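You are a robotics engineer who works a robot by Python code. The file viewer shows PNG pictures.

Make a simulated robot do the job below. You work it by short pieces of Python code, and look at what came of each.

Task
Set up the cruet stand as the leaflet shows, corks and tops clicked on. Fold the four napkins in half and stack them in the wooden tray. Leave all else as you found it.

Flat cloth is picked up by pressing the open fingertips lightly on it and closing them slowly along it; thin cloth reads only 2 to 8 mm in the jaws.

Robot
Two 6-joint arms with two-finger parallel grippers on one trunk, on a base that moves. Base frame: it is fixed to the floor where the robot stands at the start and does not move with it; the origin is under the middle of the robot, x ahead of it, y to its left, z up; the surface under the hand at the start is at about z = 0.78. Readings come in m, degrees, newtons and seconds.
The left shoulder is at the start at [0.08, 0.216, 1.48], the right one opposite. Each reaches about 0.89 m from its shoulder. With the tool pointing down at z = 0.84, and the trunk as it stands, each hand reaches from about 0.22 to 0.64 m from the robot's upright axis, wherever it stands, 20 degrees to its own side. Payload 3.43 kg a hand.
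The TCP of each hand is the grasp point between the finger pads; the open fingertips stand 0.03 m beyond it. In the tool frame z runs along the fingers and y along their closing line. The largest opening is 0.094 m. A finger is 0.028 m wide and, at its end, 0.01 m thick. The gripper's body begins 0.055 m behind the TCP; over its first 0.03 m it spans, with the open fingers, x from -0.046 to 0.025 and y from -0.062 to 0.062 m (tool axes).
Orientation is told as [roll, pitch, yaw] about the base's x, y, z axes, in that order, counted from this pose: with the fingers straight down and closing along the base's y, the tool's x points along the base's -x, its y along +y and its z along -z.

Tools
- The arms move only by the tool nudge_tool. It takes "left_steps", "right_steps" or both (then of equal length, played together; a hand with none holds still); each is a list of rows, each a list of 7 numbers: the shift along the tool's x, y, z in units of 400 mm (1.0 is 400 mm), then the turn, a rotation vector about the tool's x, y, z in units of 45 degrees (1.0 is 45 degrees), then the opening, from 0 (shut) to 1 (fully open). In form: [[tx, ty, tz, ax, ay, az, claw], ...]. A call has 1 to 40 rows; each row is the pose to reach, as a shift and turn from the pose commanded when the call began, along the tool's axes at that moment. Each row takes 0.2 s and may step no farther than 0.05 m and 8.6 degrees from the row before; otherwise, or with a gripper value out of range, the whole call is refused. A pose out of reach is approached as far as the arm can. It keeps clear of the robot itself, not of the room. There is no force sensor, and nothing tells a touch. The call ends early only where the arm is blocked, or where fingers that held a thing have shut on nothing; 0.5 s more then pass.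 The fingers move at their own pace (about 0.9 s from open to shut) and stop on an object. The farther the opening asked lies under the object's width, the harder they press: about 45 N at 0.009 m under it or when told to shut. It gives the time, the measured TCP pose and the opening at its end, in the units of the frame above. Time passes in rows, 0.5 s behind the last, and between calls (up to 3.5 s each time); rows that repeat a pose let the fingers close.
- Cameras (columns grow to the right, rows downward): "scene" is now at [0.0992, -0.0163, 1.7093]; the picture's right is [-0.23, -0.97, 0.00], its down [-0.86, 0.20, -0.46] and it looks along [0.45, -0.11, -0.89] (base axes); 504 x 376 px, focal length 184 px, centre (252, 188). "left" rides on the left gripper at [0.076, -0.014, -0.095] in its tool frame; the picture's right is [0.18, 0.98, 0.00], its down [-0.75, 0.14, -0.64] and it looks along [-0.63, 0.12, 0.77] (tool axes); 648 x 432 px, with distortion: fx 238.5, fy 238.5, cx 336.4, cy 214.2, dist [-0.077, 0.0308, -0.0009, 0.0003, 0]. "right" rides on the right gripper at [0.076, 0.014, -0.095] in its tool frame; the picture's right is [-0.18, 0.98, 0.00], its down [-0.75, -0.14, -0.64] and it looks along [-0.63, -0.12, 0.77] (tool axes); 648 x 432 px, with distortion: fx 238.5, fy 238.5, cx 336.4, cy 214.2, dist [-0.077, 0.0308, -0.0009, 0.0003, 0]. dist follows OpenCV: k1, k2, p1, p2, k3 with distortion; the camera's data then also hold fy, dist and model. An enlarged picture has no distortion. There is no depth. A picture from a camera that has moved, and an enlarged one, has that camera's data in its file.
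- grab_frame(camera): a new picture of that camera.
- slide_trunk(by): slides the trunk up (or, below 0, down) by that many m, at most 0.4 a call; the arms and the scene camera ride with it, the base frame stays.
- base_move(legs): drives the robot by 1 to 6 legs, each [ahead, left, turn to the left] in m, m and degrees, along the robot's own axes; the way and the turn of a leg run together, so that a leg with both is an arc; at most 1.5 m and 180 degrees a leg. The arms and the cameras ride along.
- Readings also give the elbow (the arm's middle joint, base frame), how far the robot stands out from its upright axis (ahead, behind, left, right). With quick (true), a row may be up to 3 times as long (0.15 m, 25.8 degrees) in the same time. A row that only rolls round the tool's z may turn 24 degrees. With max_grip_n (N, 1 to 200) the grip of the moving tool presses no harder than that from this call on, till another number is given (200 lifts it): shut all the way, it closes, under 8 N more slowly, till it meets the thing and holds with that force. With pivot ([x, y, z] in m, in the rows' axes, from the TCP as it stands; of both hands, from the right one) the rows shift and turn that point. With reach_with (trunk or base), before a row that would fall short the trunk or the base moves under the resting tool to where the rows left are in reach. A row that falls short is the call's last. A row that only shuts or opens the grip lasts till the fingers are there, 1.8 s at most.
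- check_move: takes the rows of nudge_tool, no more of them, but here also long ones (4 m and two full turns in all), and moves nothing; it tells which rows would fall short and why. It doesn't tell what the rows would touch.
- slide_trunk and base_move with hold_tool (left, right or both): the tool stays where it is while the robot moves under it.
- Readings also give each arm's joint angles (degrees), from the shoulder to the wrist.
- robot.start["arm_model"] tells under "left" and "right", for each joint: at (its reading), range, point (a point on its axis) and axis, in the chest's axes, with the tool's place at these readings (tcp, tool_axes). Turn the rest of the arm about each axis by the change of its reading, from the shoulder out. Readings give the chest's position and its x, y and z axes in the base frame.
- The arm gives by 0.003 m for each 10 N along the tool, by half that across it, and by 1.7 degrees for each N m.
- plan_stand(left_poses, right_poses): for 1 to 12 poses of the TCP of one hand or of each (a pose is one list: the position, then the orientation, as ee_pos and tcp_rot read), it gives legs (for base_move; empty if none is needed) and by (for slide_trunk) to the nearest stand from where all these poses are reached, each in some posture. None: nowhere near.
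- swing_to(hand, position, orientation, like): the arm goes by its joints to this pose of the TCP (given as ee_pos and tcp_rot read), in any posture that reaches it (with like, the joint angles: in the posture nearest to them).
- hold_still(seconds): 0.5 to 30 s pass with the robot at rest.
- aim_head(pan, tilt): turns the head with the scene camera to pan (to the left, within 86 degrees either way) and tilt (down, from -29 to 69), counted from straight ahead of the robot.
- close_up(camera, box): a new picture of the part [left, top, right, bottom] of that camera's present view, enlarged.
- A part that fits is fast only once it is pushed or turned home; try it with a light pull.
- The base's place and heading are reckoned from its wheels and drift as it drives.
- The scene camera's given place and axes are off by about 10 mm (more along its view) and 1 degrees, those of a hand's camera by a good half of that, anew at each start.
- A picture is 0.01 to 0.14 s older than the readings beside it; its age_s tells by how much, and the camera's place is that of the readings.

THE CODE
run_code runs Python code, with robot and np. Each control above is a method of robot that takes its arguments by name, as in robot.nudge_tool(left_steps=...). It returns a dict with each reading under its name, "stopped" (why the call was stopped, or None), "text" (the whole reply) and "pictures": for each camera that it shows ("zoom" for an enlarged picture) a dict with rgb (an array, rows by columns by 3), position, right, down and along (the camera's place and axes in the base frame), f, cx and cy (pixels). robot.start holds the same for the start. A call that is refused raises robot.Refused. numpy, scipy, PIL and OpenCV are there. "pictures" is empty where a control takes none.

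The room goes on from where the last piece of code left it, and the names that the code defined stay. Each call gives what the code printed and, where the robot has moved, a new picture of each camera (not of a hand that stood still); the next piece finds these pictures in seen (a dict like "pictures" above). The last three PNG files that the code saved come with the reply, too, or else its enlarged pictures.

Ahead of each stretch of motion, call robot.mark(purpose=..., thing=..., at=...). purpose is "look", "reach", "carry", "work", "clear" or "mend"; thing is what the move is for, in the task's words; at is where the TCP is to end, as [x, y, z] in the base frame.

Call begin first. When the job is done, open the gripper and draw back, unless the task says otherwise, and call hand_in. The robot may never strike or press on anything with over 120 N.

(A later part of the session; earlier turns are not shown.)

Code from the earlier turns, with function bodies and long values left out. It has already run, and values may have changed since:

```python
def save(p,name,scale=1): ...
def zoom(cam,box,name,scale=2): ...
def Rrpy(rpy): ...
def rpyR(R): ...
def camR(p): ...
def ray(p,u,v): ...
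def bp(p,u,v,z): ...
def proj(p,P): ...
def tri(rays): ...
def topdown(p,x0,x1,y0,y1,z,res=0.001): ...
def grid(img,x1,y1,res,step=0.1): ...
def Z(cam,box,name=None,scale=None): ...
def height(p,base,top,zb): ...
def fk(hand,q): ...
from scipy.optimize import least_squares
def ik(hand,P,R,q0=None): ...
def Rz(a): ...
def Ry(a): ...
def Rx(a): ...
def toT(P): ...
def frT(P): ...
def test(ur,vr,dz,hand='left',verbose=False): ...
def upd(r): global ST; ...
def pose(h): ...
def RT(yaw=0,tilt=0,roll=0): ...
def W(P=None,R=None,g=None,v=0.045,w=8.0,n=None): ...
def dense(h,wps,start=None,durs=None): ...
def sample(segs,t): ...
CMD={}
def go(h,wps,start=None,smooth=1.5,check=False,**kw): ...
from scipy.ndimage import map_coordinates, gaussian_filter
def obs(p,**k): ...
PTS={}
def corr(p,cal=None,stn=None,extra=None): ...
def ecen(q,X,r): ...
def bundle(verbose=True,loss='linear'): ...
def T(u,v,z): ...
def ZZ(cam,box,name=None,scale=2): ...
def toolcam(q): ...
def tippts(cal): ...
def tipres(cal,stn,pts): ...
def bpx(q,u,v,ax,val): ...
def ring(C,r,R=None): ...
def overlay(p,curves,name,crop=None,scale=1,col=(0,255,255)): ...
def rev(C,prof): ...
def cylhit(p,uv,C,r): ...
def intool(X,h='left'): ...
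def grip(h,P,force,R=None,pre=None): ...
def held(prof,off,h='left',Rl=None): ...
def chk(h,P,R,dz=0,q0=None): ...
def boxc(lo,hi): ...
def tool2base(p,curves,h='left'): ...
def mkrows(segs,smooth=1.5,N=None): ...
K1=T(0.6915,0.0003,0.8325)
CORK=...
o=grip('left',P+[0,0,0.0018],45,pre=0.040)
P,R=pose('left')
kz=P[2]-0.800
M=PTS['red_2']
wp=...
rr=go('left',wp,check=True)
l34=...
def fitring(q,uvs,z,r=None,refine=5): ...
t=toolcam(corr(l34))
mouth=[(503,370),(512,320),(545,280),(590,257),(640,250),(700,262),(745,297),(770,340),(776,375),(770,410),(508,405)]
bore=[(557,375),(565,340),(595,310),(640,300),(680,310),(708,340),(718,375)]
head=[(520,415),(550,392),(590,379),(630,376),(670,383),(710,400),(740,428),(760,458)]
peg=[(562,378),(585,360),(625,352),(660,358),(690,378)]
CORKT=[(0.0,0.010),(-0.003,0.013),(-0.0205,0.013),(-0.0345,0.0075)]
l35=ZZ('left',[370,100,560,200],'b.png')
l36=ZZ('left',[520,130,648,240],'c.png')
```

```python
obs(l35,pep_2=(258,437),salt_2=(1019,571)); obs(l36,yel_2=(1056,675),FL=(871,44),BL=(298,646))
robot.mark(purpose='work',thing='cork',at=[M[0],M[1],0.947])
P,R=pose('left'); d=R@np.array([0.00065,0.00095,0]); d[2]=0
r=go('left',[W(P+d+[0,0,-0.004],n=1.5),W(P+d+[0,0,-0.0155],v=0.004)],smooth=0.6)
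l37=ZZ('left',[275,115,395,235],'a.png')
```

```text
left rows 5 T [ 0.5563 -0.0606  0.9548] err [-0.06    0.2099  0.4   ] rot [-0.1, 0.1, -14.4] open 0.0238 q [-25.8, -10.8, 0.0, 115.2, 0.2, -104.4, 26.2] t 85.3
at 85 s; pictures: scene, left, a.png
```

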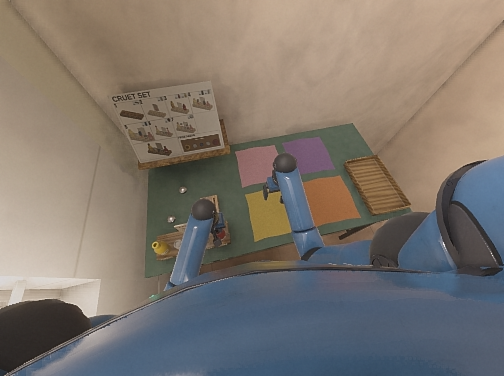

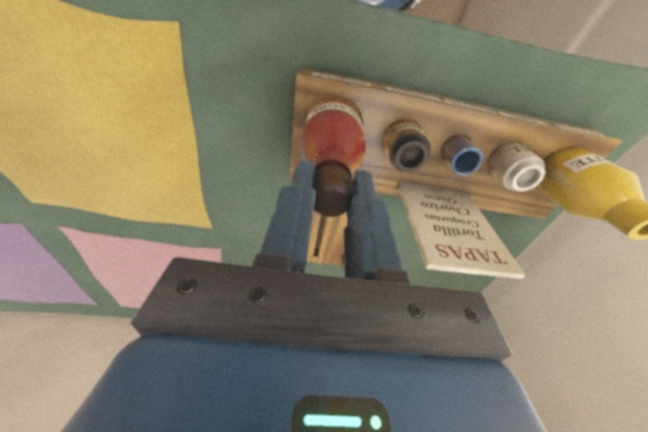

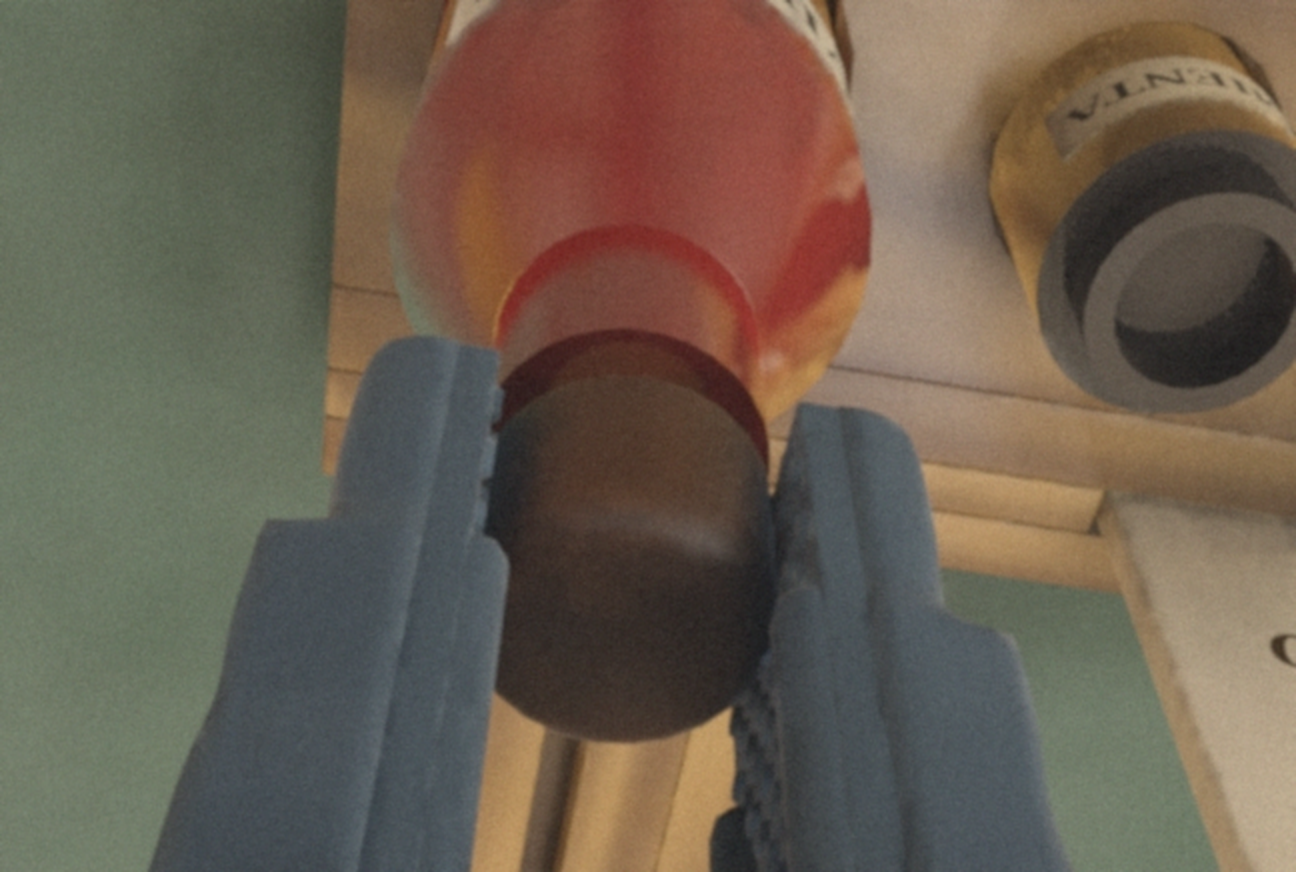

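```python
P,R=pose('left')
r=go('left',[W(P+[0,0,-0.018],v=0.004)],smooth=0.6)
l38=ZZ('left',[275,115,395,235],'a.png')
print(toT(pose('left')[0]))
```

```text
left rows 6 T [ 0.5566 -0.061   0.9471] err [ 0.3165 -0.4357 10.3   ] rot [0.0, -0.3, -14.4] open 0.0238 q [-26.0, -10.8, 0.0, 113.7, -0.1, -102.7, 26.3] t 86.9
[ 0.5566 -0.061   0.9471]
at 87 s; pictures: scene, left, a.png
```

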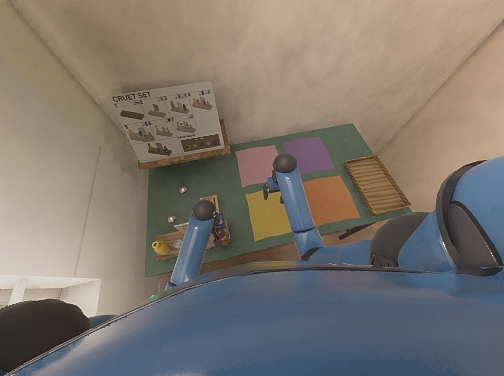

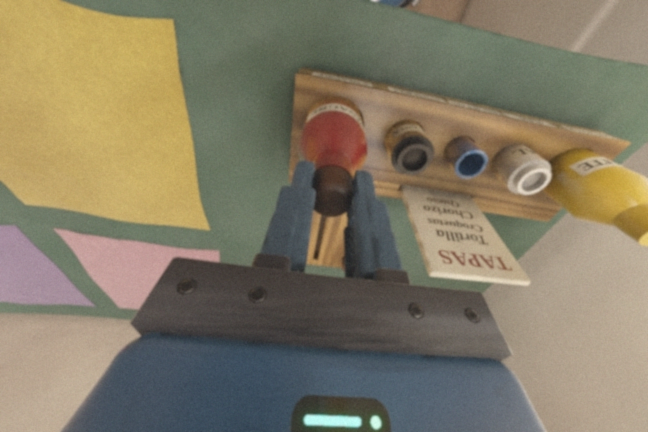

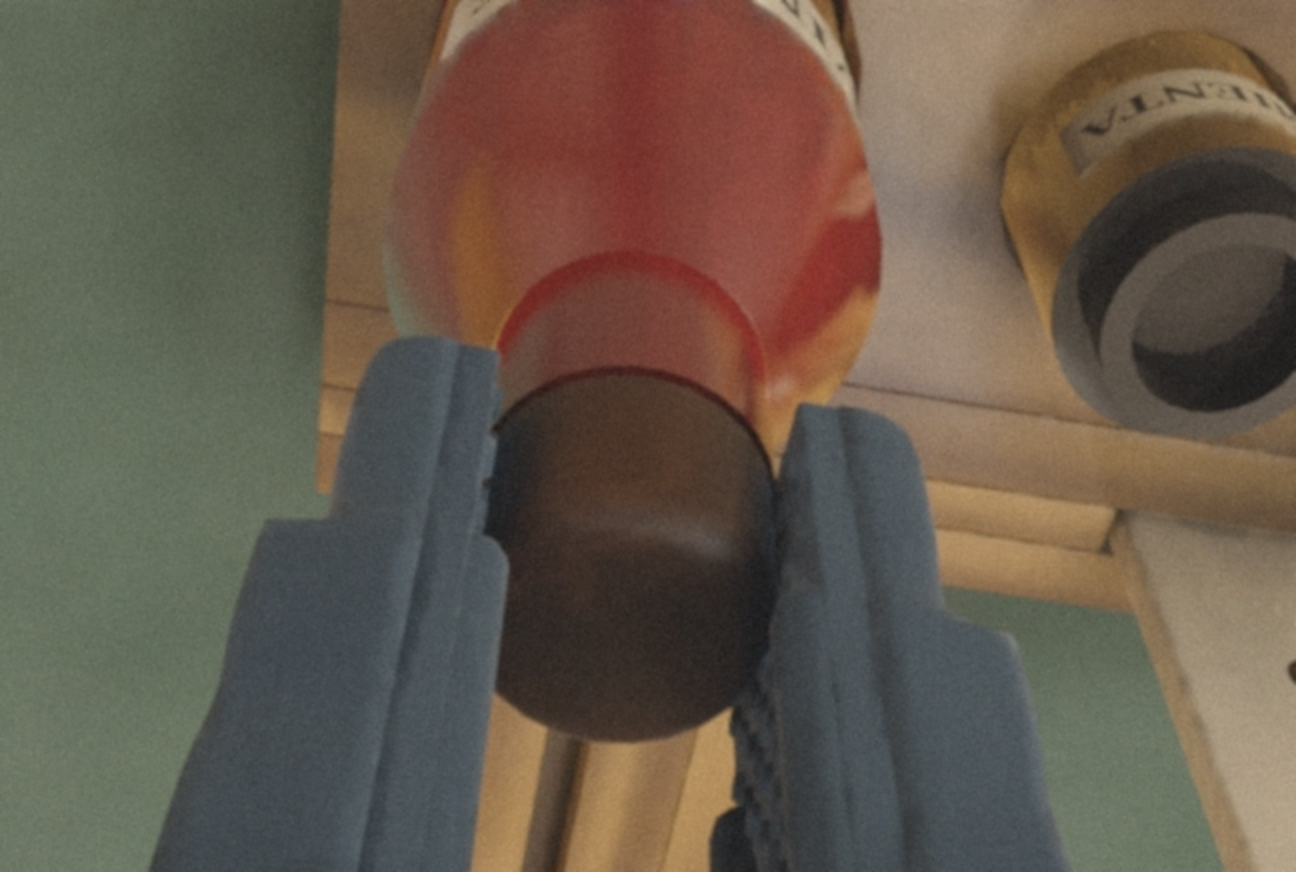

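```python
Pc,Rc=CMD['left']
r=go('left',[W(Pc+[0,0,-0.005],v=0.004)],start=CMD['left'],smooth=0.4)
zs=pose('left')[0][2]
l39=ZZ('left',[275,115,395,235],'a.png')
Pc,Rc=CMD['left']
r=go('left',[W([Pc[0],Pc[1],zs],v=0.008),W([Pc[0],Pc[1],zs+0.007],v=0.005)],start=CMD['left'],smooth=0.4)
l40=ZZ('left',[275,115,395,235],'b.png')
```

```text
left rows 2 T [ 0.5566 -0.0612  0.9465] err [ 0.3656 -0.6296 14.7   ] rot [0.1, -0.5, -14.4] open 0.0238 q [-26.0, -10.7, 0.0, 113.4, -0.2, -102.4, 26.3] t 87.5
left rows 4 T [ 0.5557 -0.0605  0.9528] err [-0.5338  0.0712 -0.7   ] rot [0.1, 0.1, -14.4] open 0.0238 q [-26.0, -10.9, 0.0, 114.9, 0.0, -104.1, 26.3] t 88.7
at 89 s; pictures: scene, left, a.png, b.png
```

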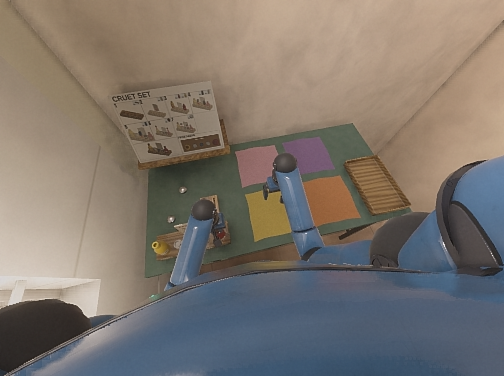

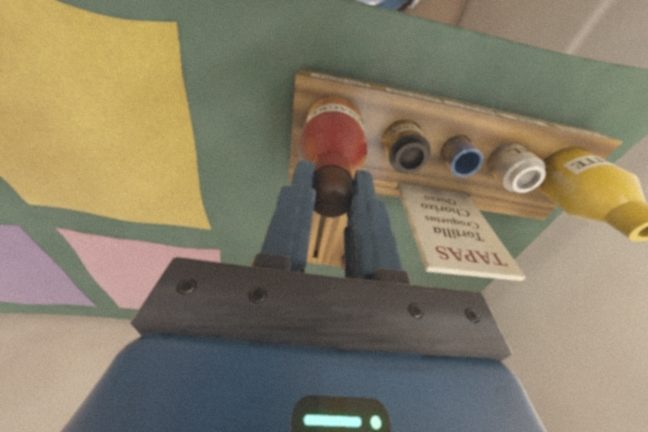

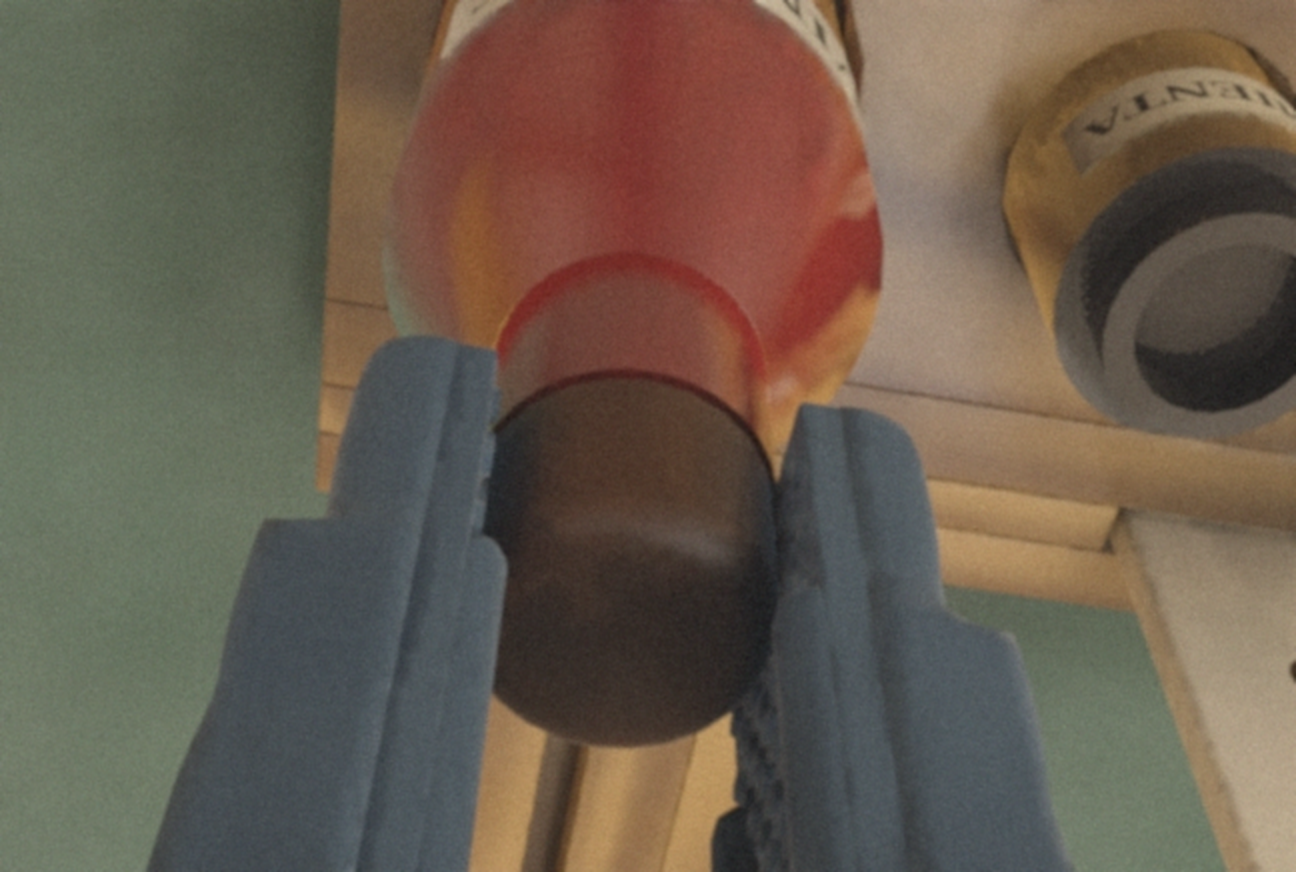

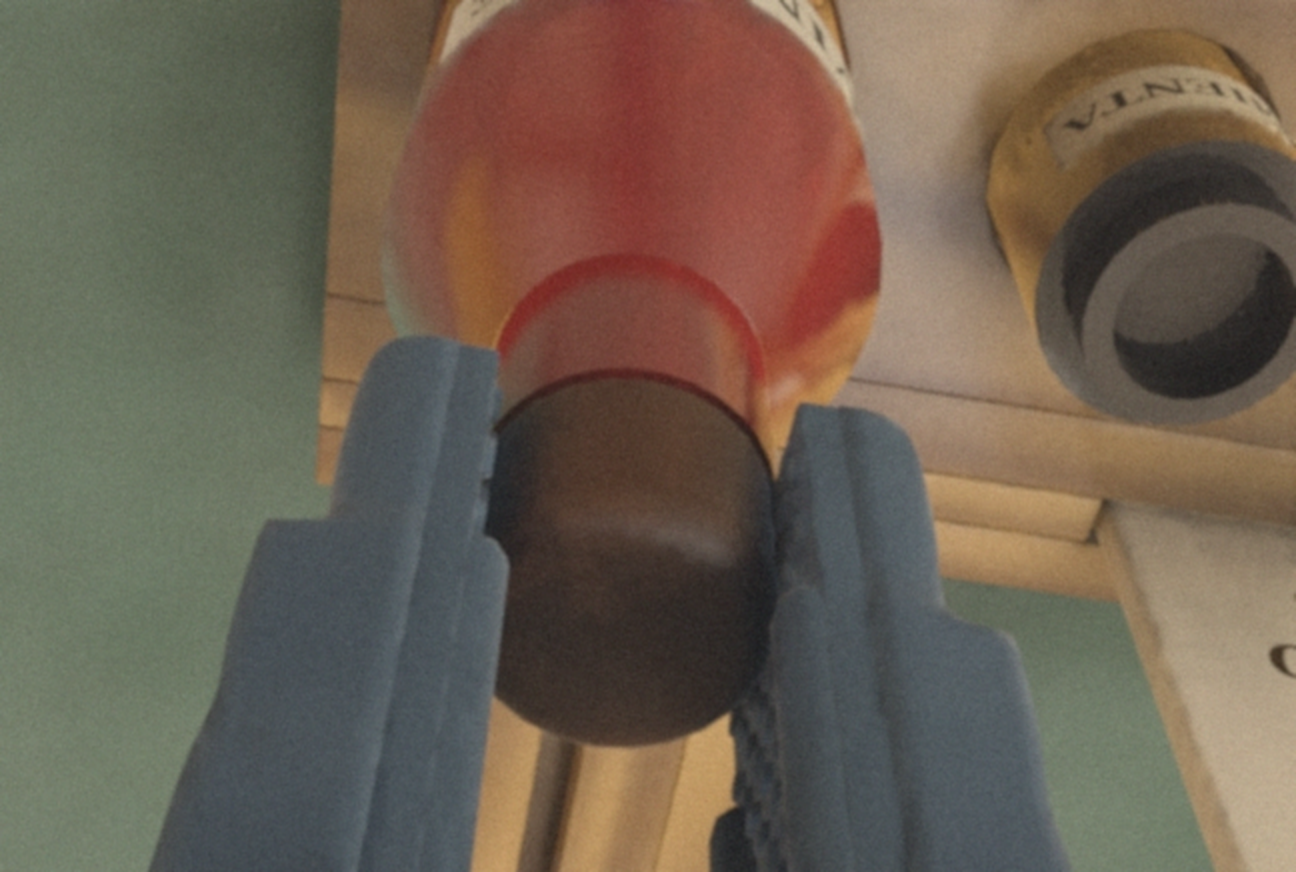

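```python
Pc,Rc=CMD['left']
r=go('left',[W([Pc[0],Pc[1],zs-0.0002],v=0.005),W(g=0.044,n=1)],start=CMD['left'],smooth=0.01)
K2=T(0.761,0.0003,0.8355)
robot.mark(purpose='reach',thing='cork',at=K2.tolist())
P,R=pose('left')
wp=[W(P+[0,0,0.035],v=0.03),W(T(0.63,-0.045,0.982),RT(0)),W(K2+T(-0.01,0,0.09)),W(K2+[0,0,0.03]),W(K2,v=0.025)]
r=go('left',wp)
l41=ZZ('left',[260,120,410,260],'a.png')
overlay(l41,rev(K2-[0,0,0.0155],CORK),'b.png',crop=(380,200,880,700),scale=1.6)
s19=ZZ('scene',[195,215,240,250],'c.png',2.5)
bundle(['yel_2','pep_2','salt_2'])
```

```text
left rows 3 T [ 0.5555 -0.0603  0.9466] err [-0.8013  0.313   0.3   ] rot [0.1, 0.1, -14.4] open 0.0437 q [-26.0, -11.1, 0.0, 113.9, 0.0, -103.0, 26.3] t 89.7
left rows 11 T [ 0.7621 -0.0004  0.8354] err [ 1.0754 -0.6685 -0.1   ] rot [0.1, 0.2, -14.4] open 0.0437 q [-7.8, 21.7, 0.0, 53.7, -0.1, -75.5, 8.1] t 92.3
rms px 1.0458070614797028
 out 3 pep [-4.8474  2.423 ]
 out 6 cN [3.3843 2.3495]
 out 9 hFR [-3.6551 -2.5425]
 out 21 sal [-4.4169  0.9494]
left [ 4.0668 -5.2073 -1.9663] [-0.0851 -0.2015  0.0161] sd [0.2 0.4 0.4] [0.07 0.06 0.06]
right [ 0.2193 -2.7086 -3.7299] [-0.1707 -0.5283 -0.4244] sd [0.7 0.9 0.9] [0.13 0.12 0.09]
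scene [1.0063 2.7356 6.3727] [ 0.2255 -0.7234 -0.5656] sd [1.6 1.8 1.2] [0.1  0.1  0.07]
stn 0 [0.7861 1.8955 0.5172] [-0.0039  0.0231 -0.4364]
stn 1 [ 0.498  -0.3015  0.0213] [-0.0079 -0.0401  0.0109]
pep_2 [0.5557 0.0084 0.856 ] [0.5 0.4 0.5]
salt_2 [0.5552 0.129  0.856 ] [0.6 0.7 0.6]
yel_2 [0.5552 0.201  0.9118] [0.6 0.8 0.5]
at 92 s; pictures: scene, left, a.png, b.png, c.png
```

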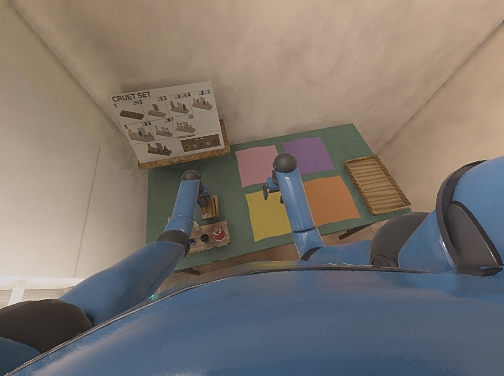

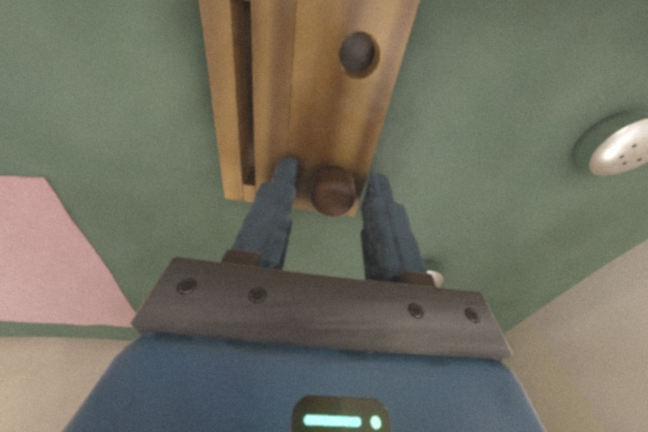

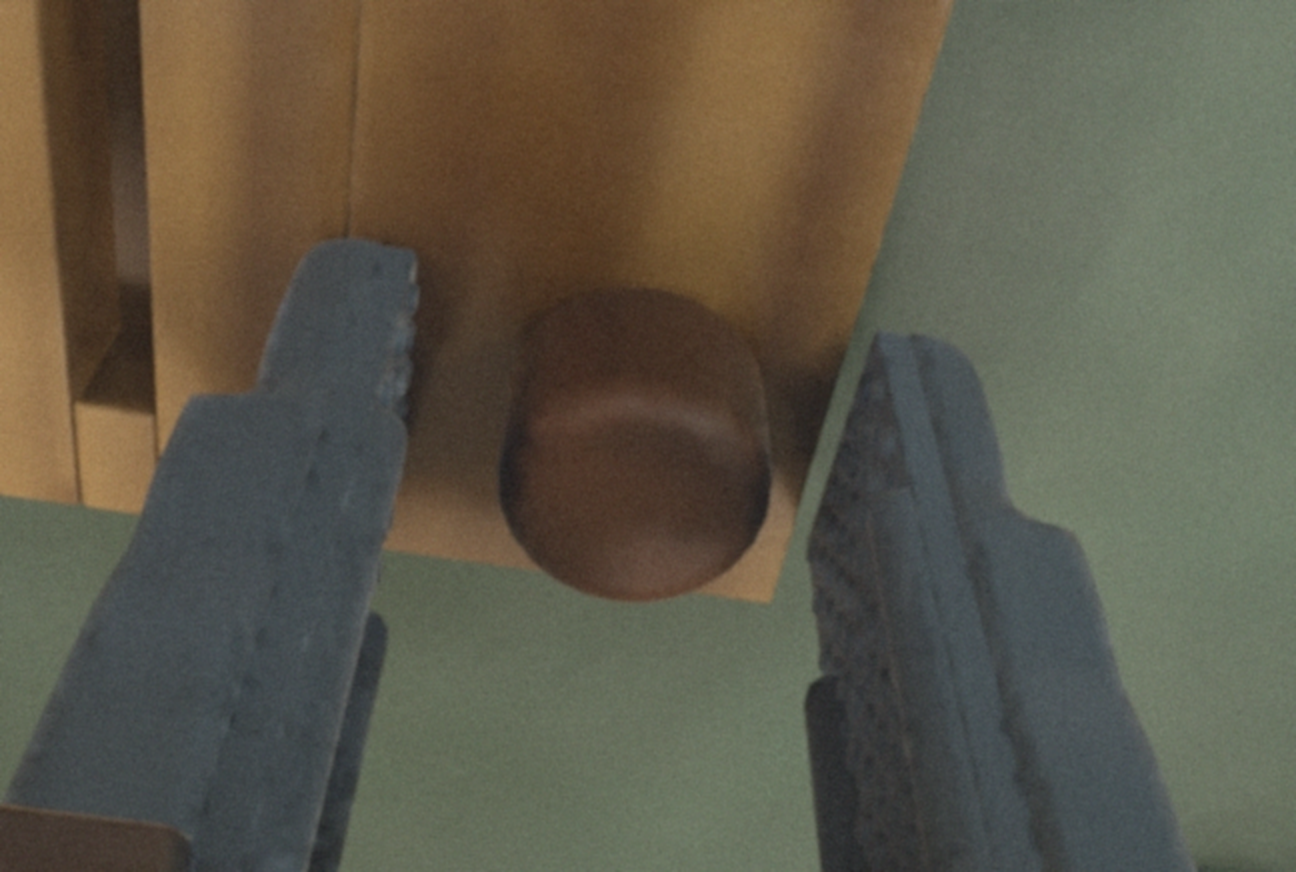

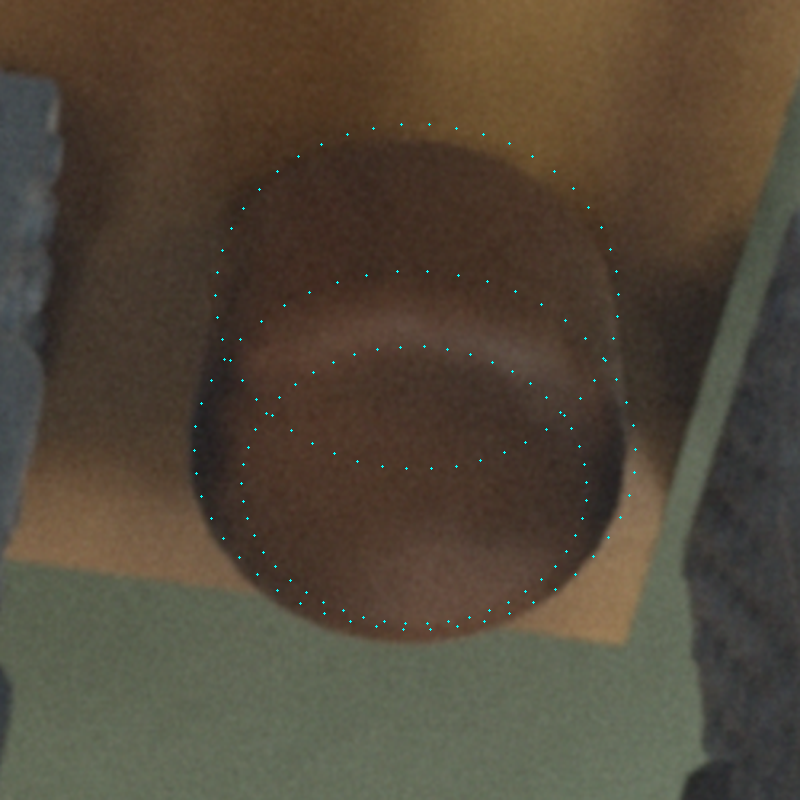

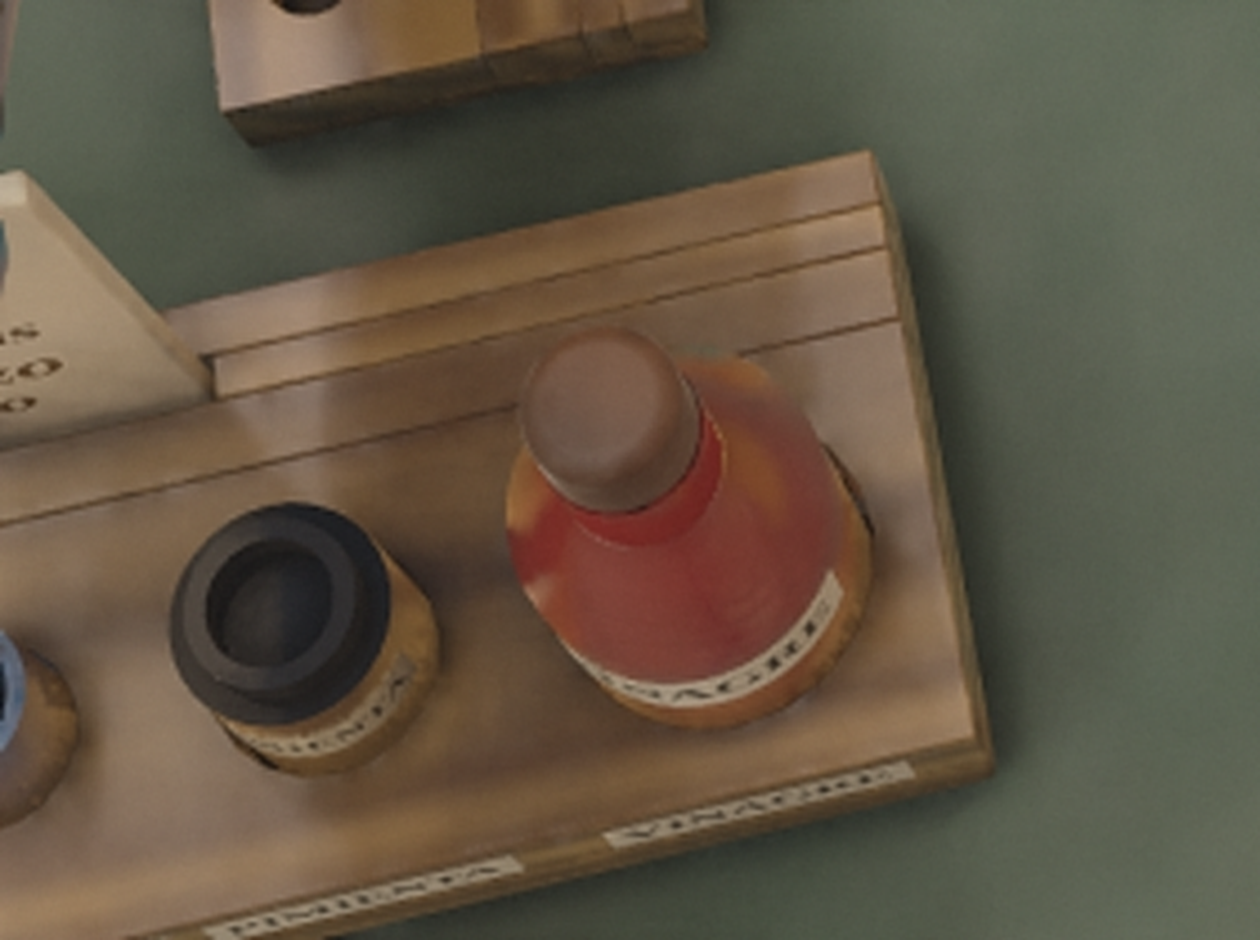

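```python
P,R=pose('left')
o=grip('left',P+R@[0,0.001,0],45,pre=0.038)
assert 0.02<o<0.031
P,R=pose('left'); kz=P[2]-0.8003
M=PTS['yel_2']
robot.mark(purpose='carry',thing='cork',at=[M[0],M[1],0.912+kz])
wp=[W(P+[0,0,0.03],v=0.02),W(T(0.745,0.04,0.955),RT(0)),W(T(0.665,0.165,0.98)),W([M[0],M[1],0.98]),W([M[0],M[1],0.912+kz+0.023],v=0.012)]
rr=go('left',wp,check=True)
if 'every row is in reach' in rr['text']:
    r=go('left',wp)
    l42=ZZ('left',[275,115,395,235],'a.png')
    s20=ZZ('scene',[140,222,185,257],'b.png',2.5)
```

```text
grip [0.7616 0.0004 0.8351] 0.0238 93.1
12 every row is in reach
left rows 12 T [0.5537 0.2012 0.9687] err [-1.4873  0.2137 -1.1   ] rot [-0.1, -0.2, -13.9] open 0.0238 q [28.8, -10.5, 0.0, 117.4, 0.2, -106.8, -27.9] t 95.9
at 96 s; pictures: scene, left, a.png, b.png
```

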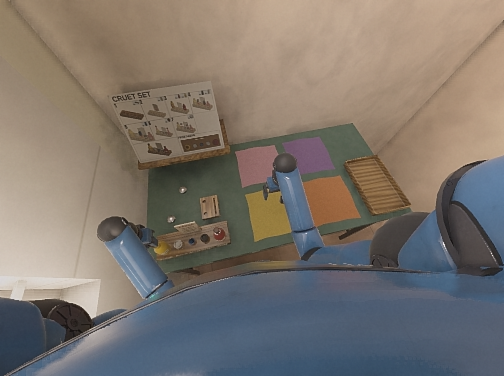

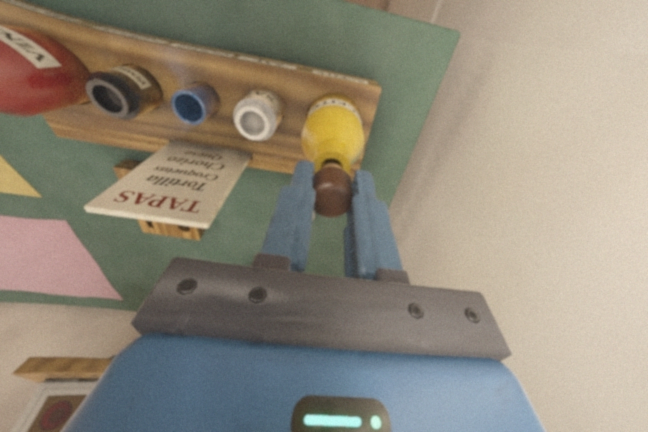

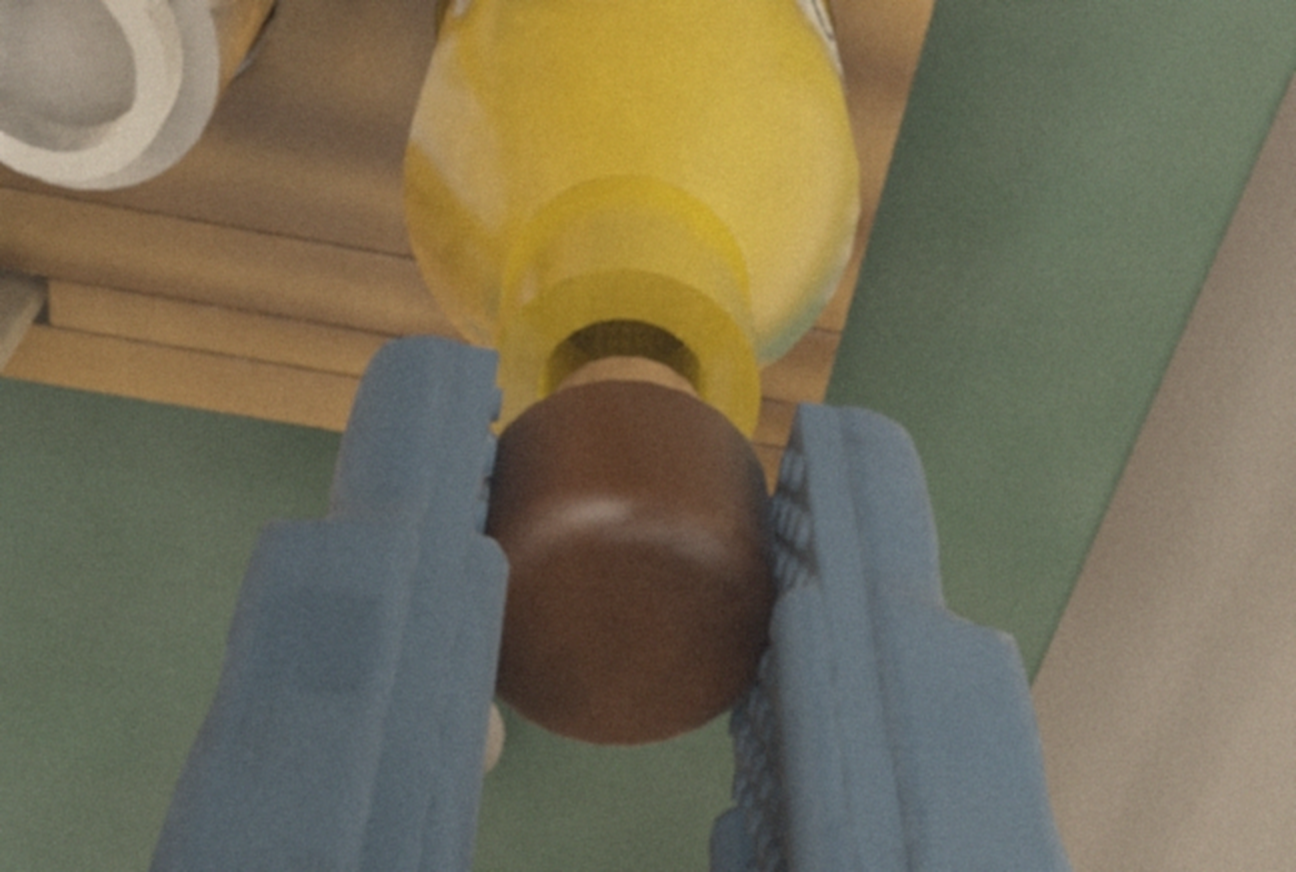

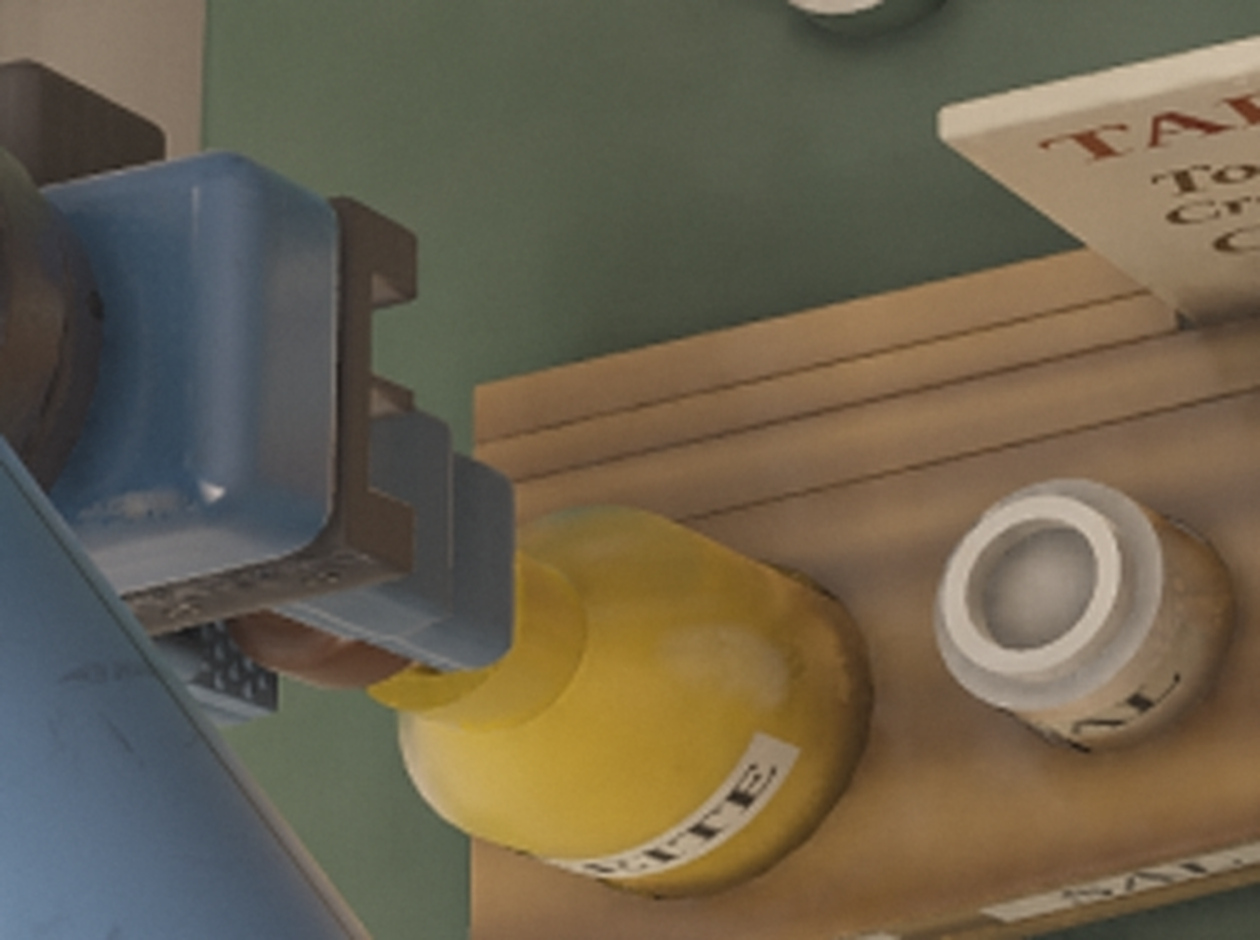

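```python
t=toolcam(corr(l42)); P,R=pose('left')
mouth=[(540,297),(580,276),(625,269),(675,278),(720,303),(750,345),(761,390),(757,425)]
bore=[(548,365),(565,338),(595,323),(625,319),(660,326),(688,345),(700,375)]
head=[(520,417),(550,395),(590,382),(630,379),(670,386),(710,403),(740,430),(760,460)]
m=fitring(t,mouth,P[2]-0.912,0.0135)[0]; b=fitring(t,bore,P[2]-0.912,0.0079)[0]; h=fitring(t,head,0.0348,0.013)[0]
print(m*1000,b*1000,h*1000)
dd=(m+b)/2-h; dd[2]=0; print(dd*1000)
assert np.linalg.norm(dd)<0.003
robot.mark(purpose='work',thing='cork',at=[M[0],M[1],0.947])
d=R@dd; d[2]=0
r=go('left',[W(P+d+[0,0,-0.003],n=1.5),W(P+d+[0,0,-0.0143],v=0.004)],smooth=0.6)
l43=ZZ('left',[275,115,395,235],'a.png')
```

```text
[-1.6015 -0.5623 56.7   ] [-1.0143 -0.8482 56.7   ] [-0.5974 -0.4856 34.8   ]
[-0.7105 -0.2196  0.    ]
left rows 5 T [0.5549 0.2004 0.9547] err [ 0.5031 -0.5082  0.3   ] rot [-0.1, -0.2, -13.9] open 0.0238 q [28.5, -10.6, 0.0, 115.0, 0.2, -104.2, -27.6] t 97.1
at 97 s; pictures: scene, left, a.png
```

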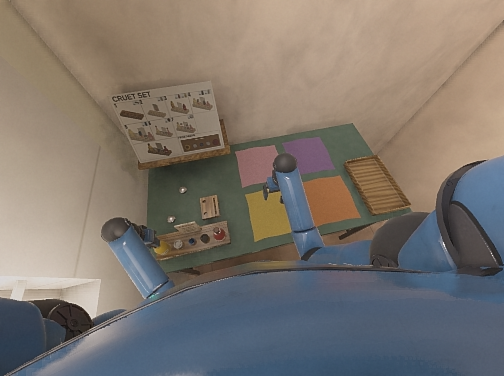

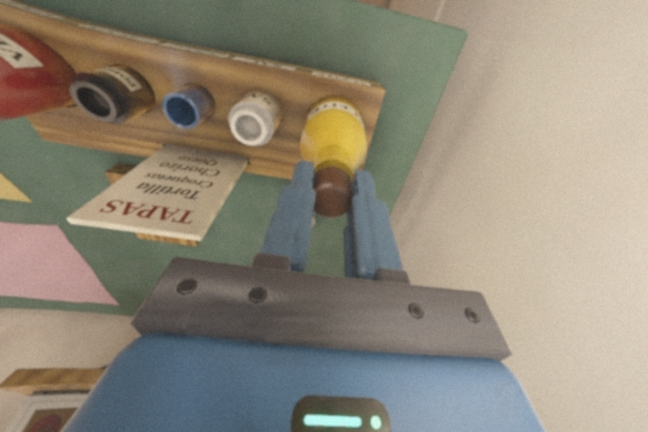

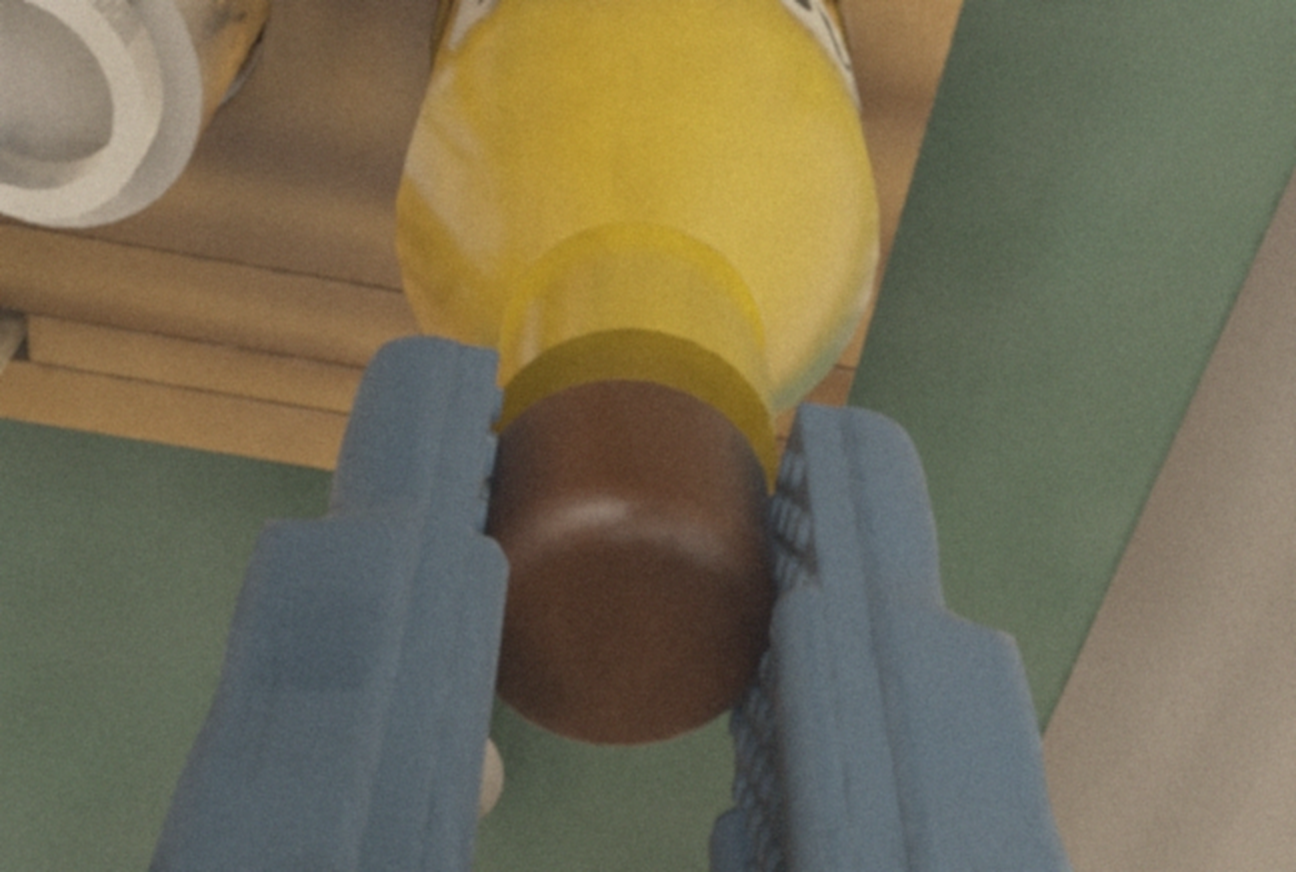

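```python
P,R=pose('left')
r=go('left',[W(P+[0,0,-0.0225],v=0.004)],smooth=0.6)
zs=pose('left')[0][2]
l44=ZZ('left',[275,115,395,235],'a.png')
Pc,Rc=CMD['left']
r=go('left',[W([Pc[0],Pc[1],zs],v=0.008),W([Pc[0],Pc[1],zs+0.007],v=0.005)],start=CMD['left'],smooth=0.4)
l45=ZZ('left',[275,115,395,235],'b.png')
```

```text
left rows 7 T [0.555  0.2006 0.9466] err [ 0.0724  0.1215 14.4   ] rot [0.4, -0.9, -13.9] open 0.0238 q [28.6, -10.7, 0.0, 113.3, 0.1, -101.8, -27.7] t 98.9
left rows 4 T [0.5544 0.2001 0.9534] err [-0.4357 -0.3165 -0.2   ] rot [-0.1, -0.2, -13.9] open 0.0238 q [28.5, -10.7, 0.0, 114.9, 0.2, -104.0, -27.6] t 99.9
at 100 s; pictures: scene, a.png, b.png
```

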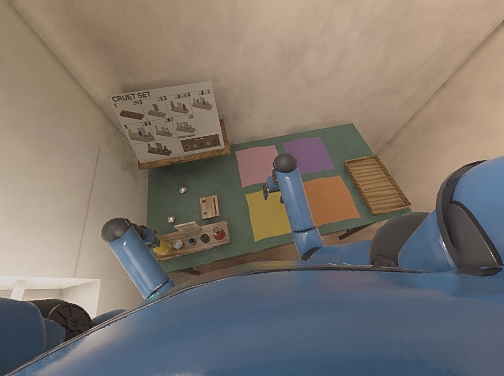

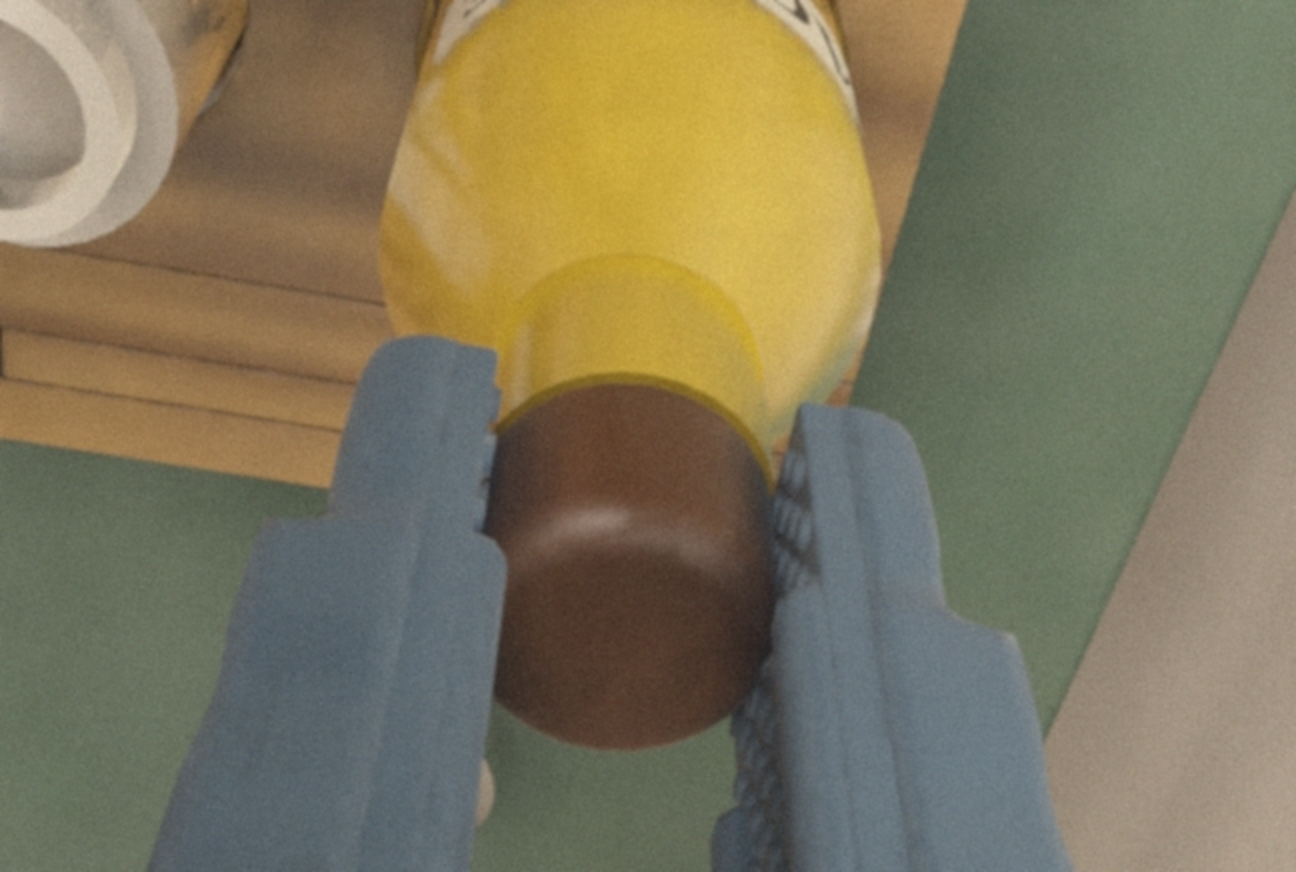

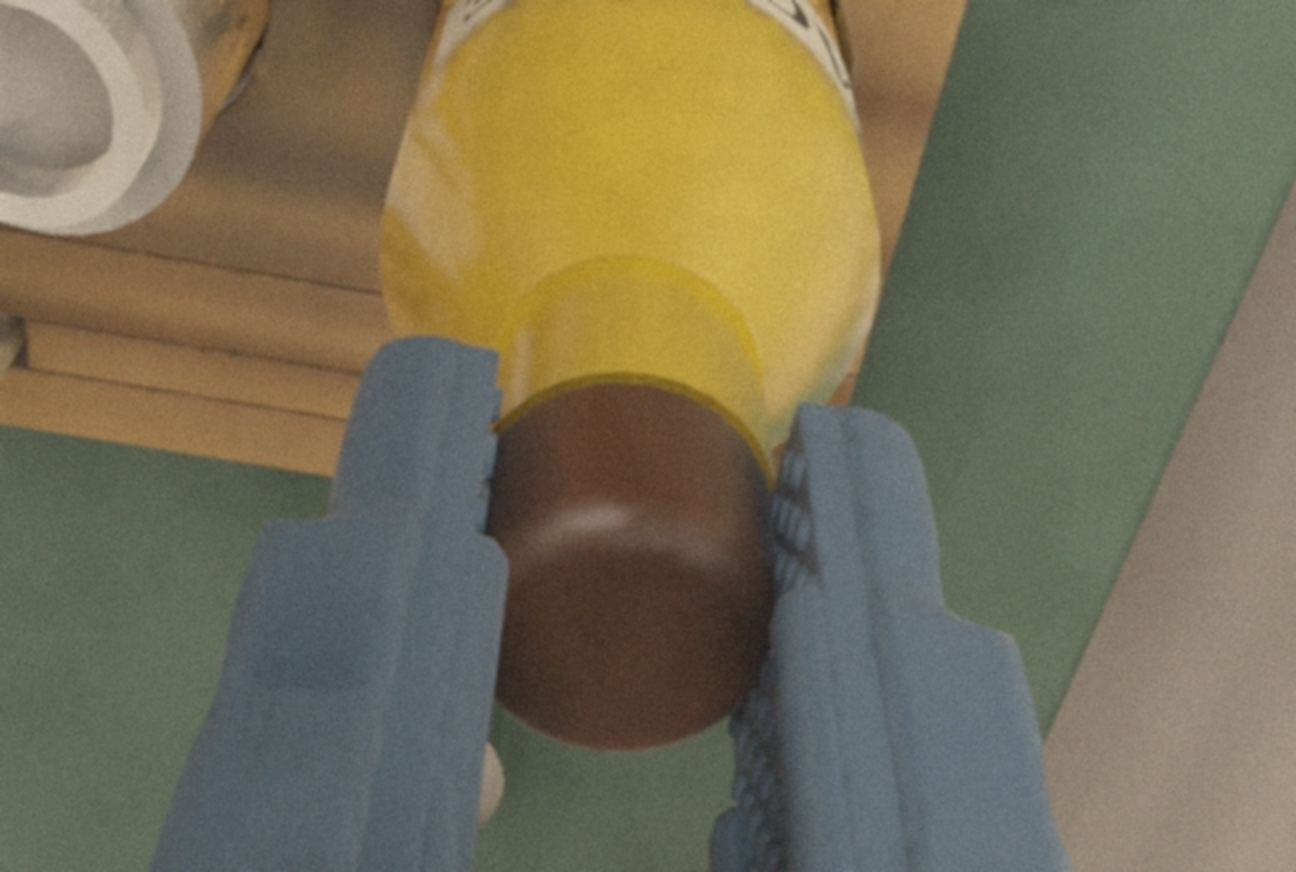

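```python
Pc,Rc=CMD['left']
r=go('left',[W([Pc[0],Pc[1],zs-0.0002],v=0.005),W(g=0.044,n=1)],start=CMD['left'],smooth=0.01)
T1=np.array([*PTS['top1'][:2],0.8148])
robot.mark(purpose='reach',thing='shaker top',at=T1.tolist())
P,R=pose('left')
wp=[W(P+[0,0,0.035],v=0.03),W(T(0.63,0.192,0.982),RT(0),g=0.058),W(T1+T(0,0,0.11)),W(T1+[0,0,0.03]),W(T1,v=0.025)]
r=go('left',wp)
l46=ZZ('left',[260,120,410,260],'a.png')
TOP=[(-0.005,0.0193),(-0.018,0.0193),(0,0.0075)]
overlay(l46,rev(PTS['top1'],TOP),'b.png',crop=(340,160,920,700),scale=1.6)
s21=ZZ('scene',[140,205,250,262],'c.png',2.5)
```

```text
left rows 3 T [0.5553 0.2008 0.9463] err [ 0.4357  0.3165 -0.1   ] rot [-0.1, -0.2, -13.9] open 0.0437 q [28.5, -10.7, 0.0, 113.6, 0.2, -102.7, -27.6] t 101.0
left rows 10 T [0.7081 0.1798 0.8148] err [-0.3475 -0.2908  0.    ] rot [0.0, 0.1, -14.4] open 0.0577 q [16.1, 14.3, 0.0, 60.7, 0.0, -75.1, -15.8] t 103.5
at 103 s; pictures: scene, left, a.png, b.png, c.png
```

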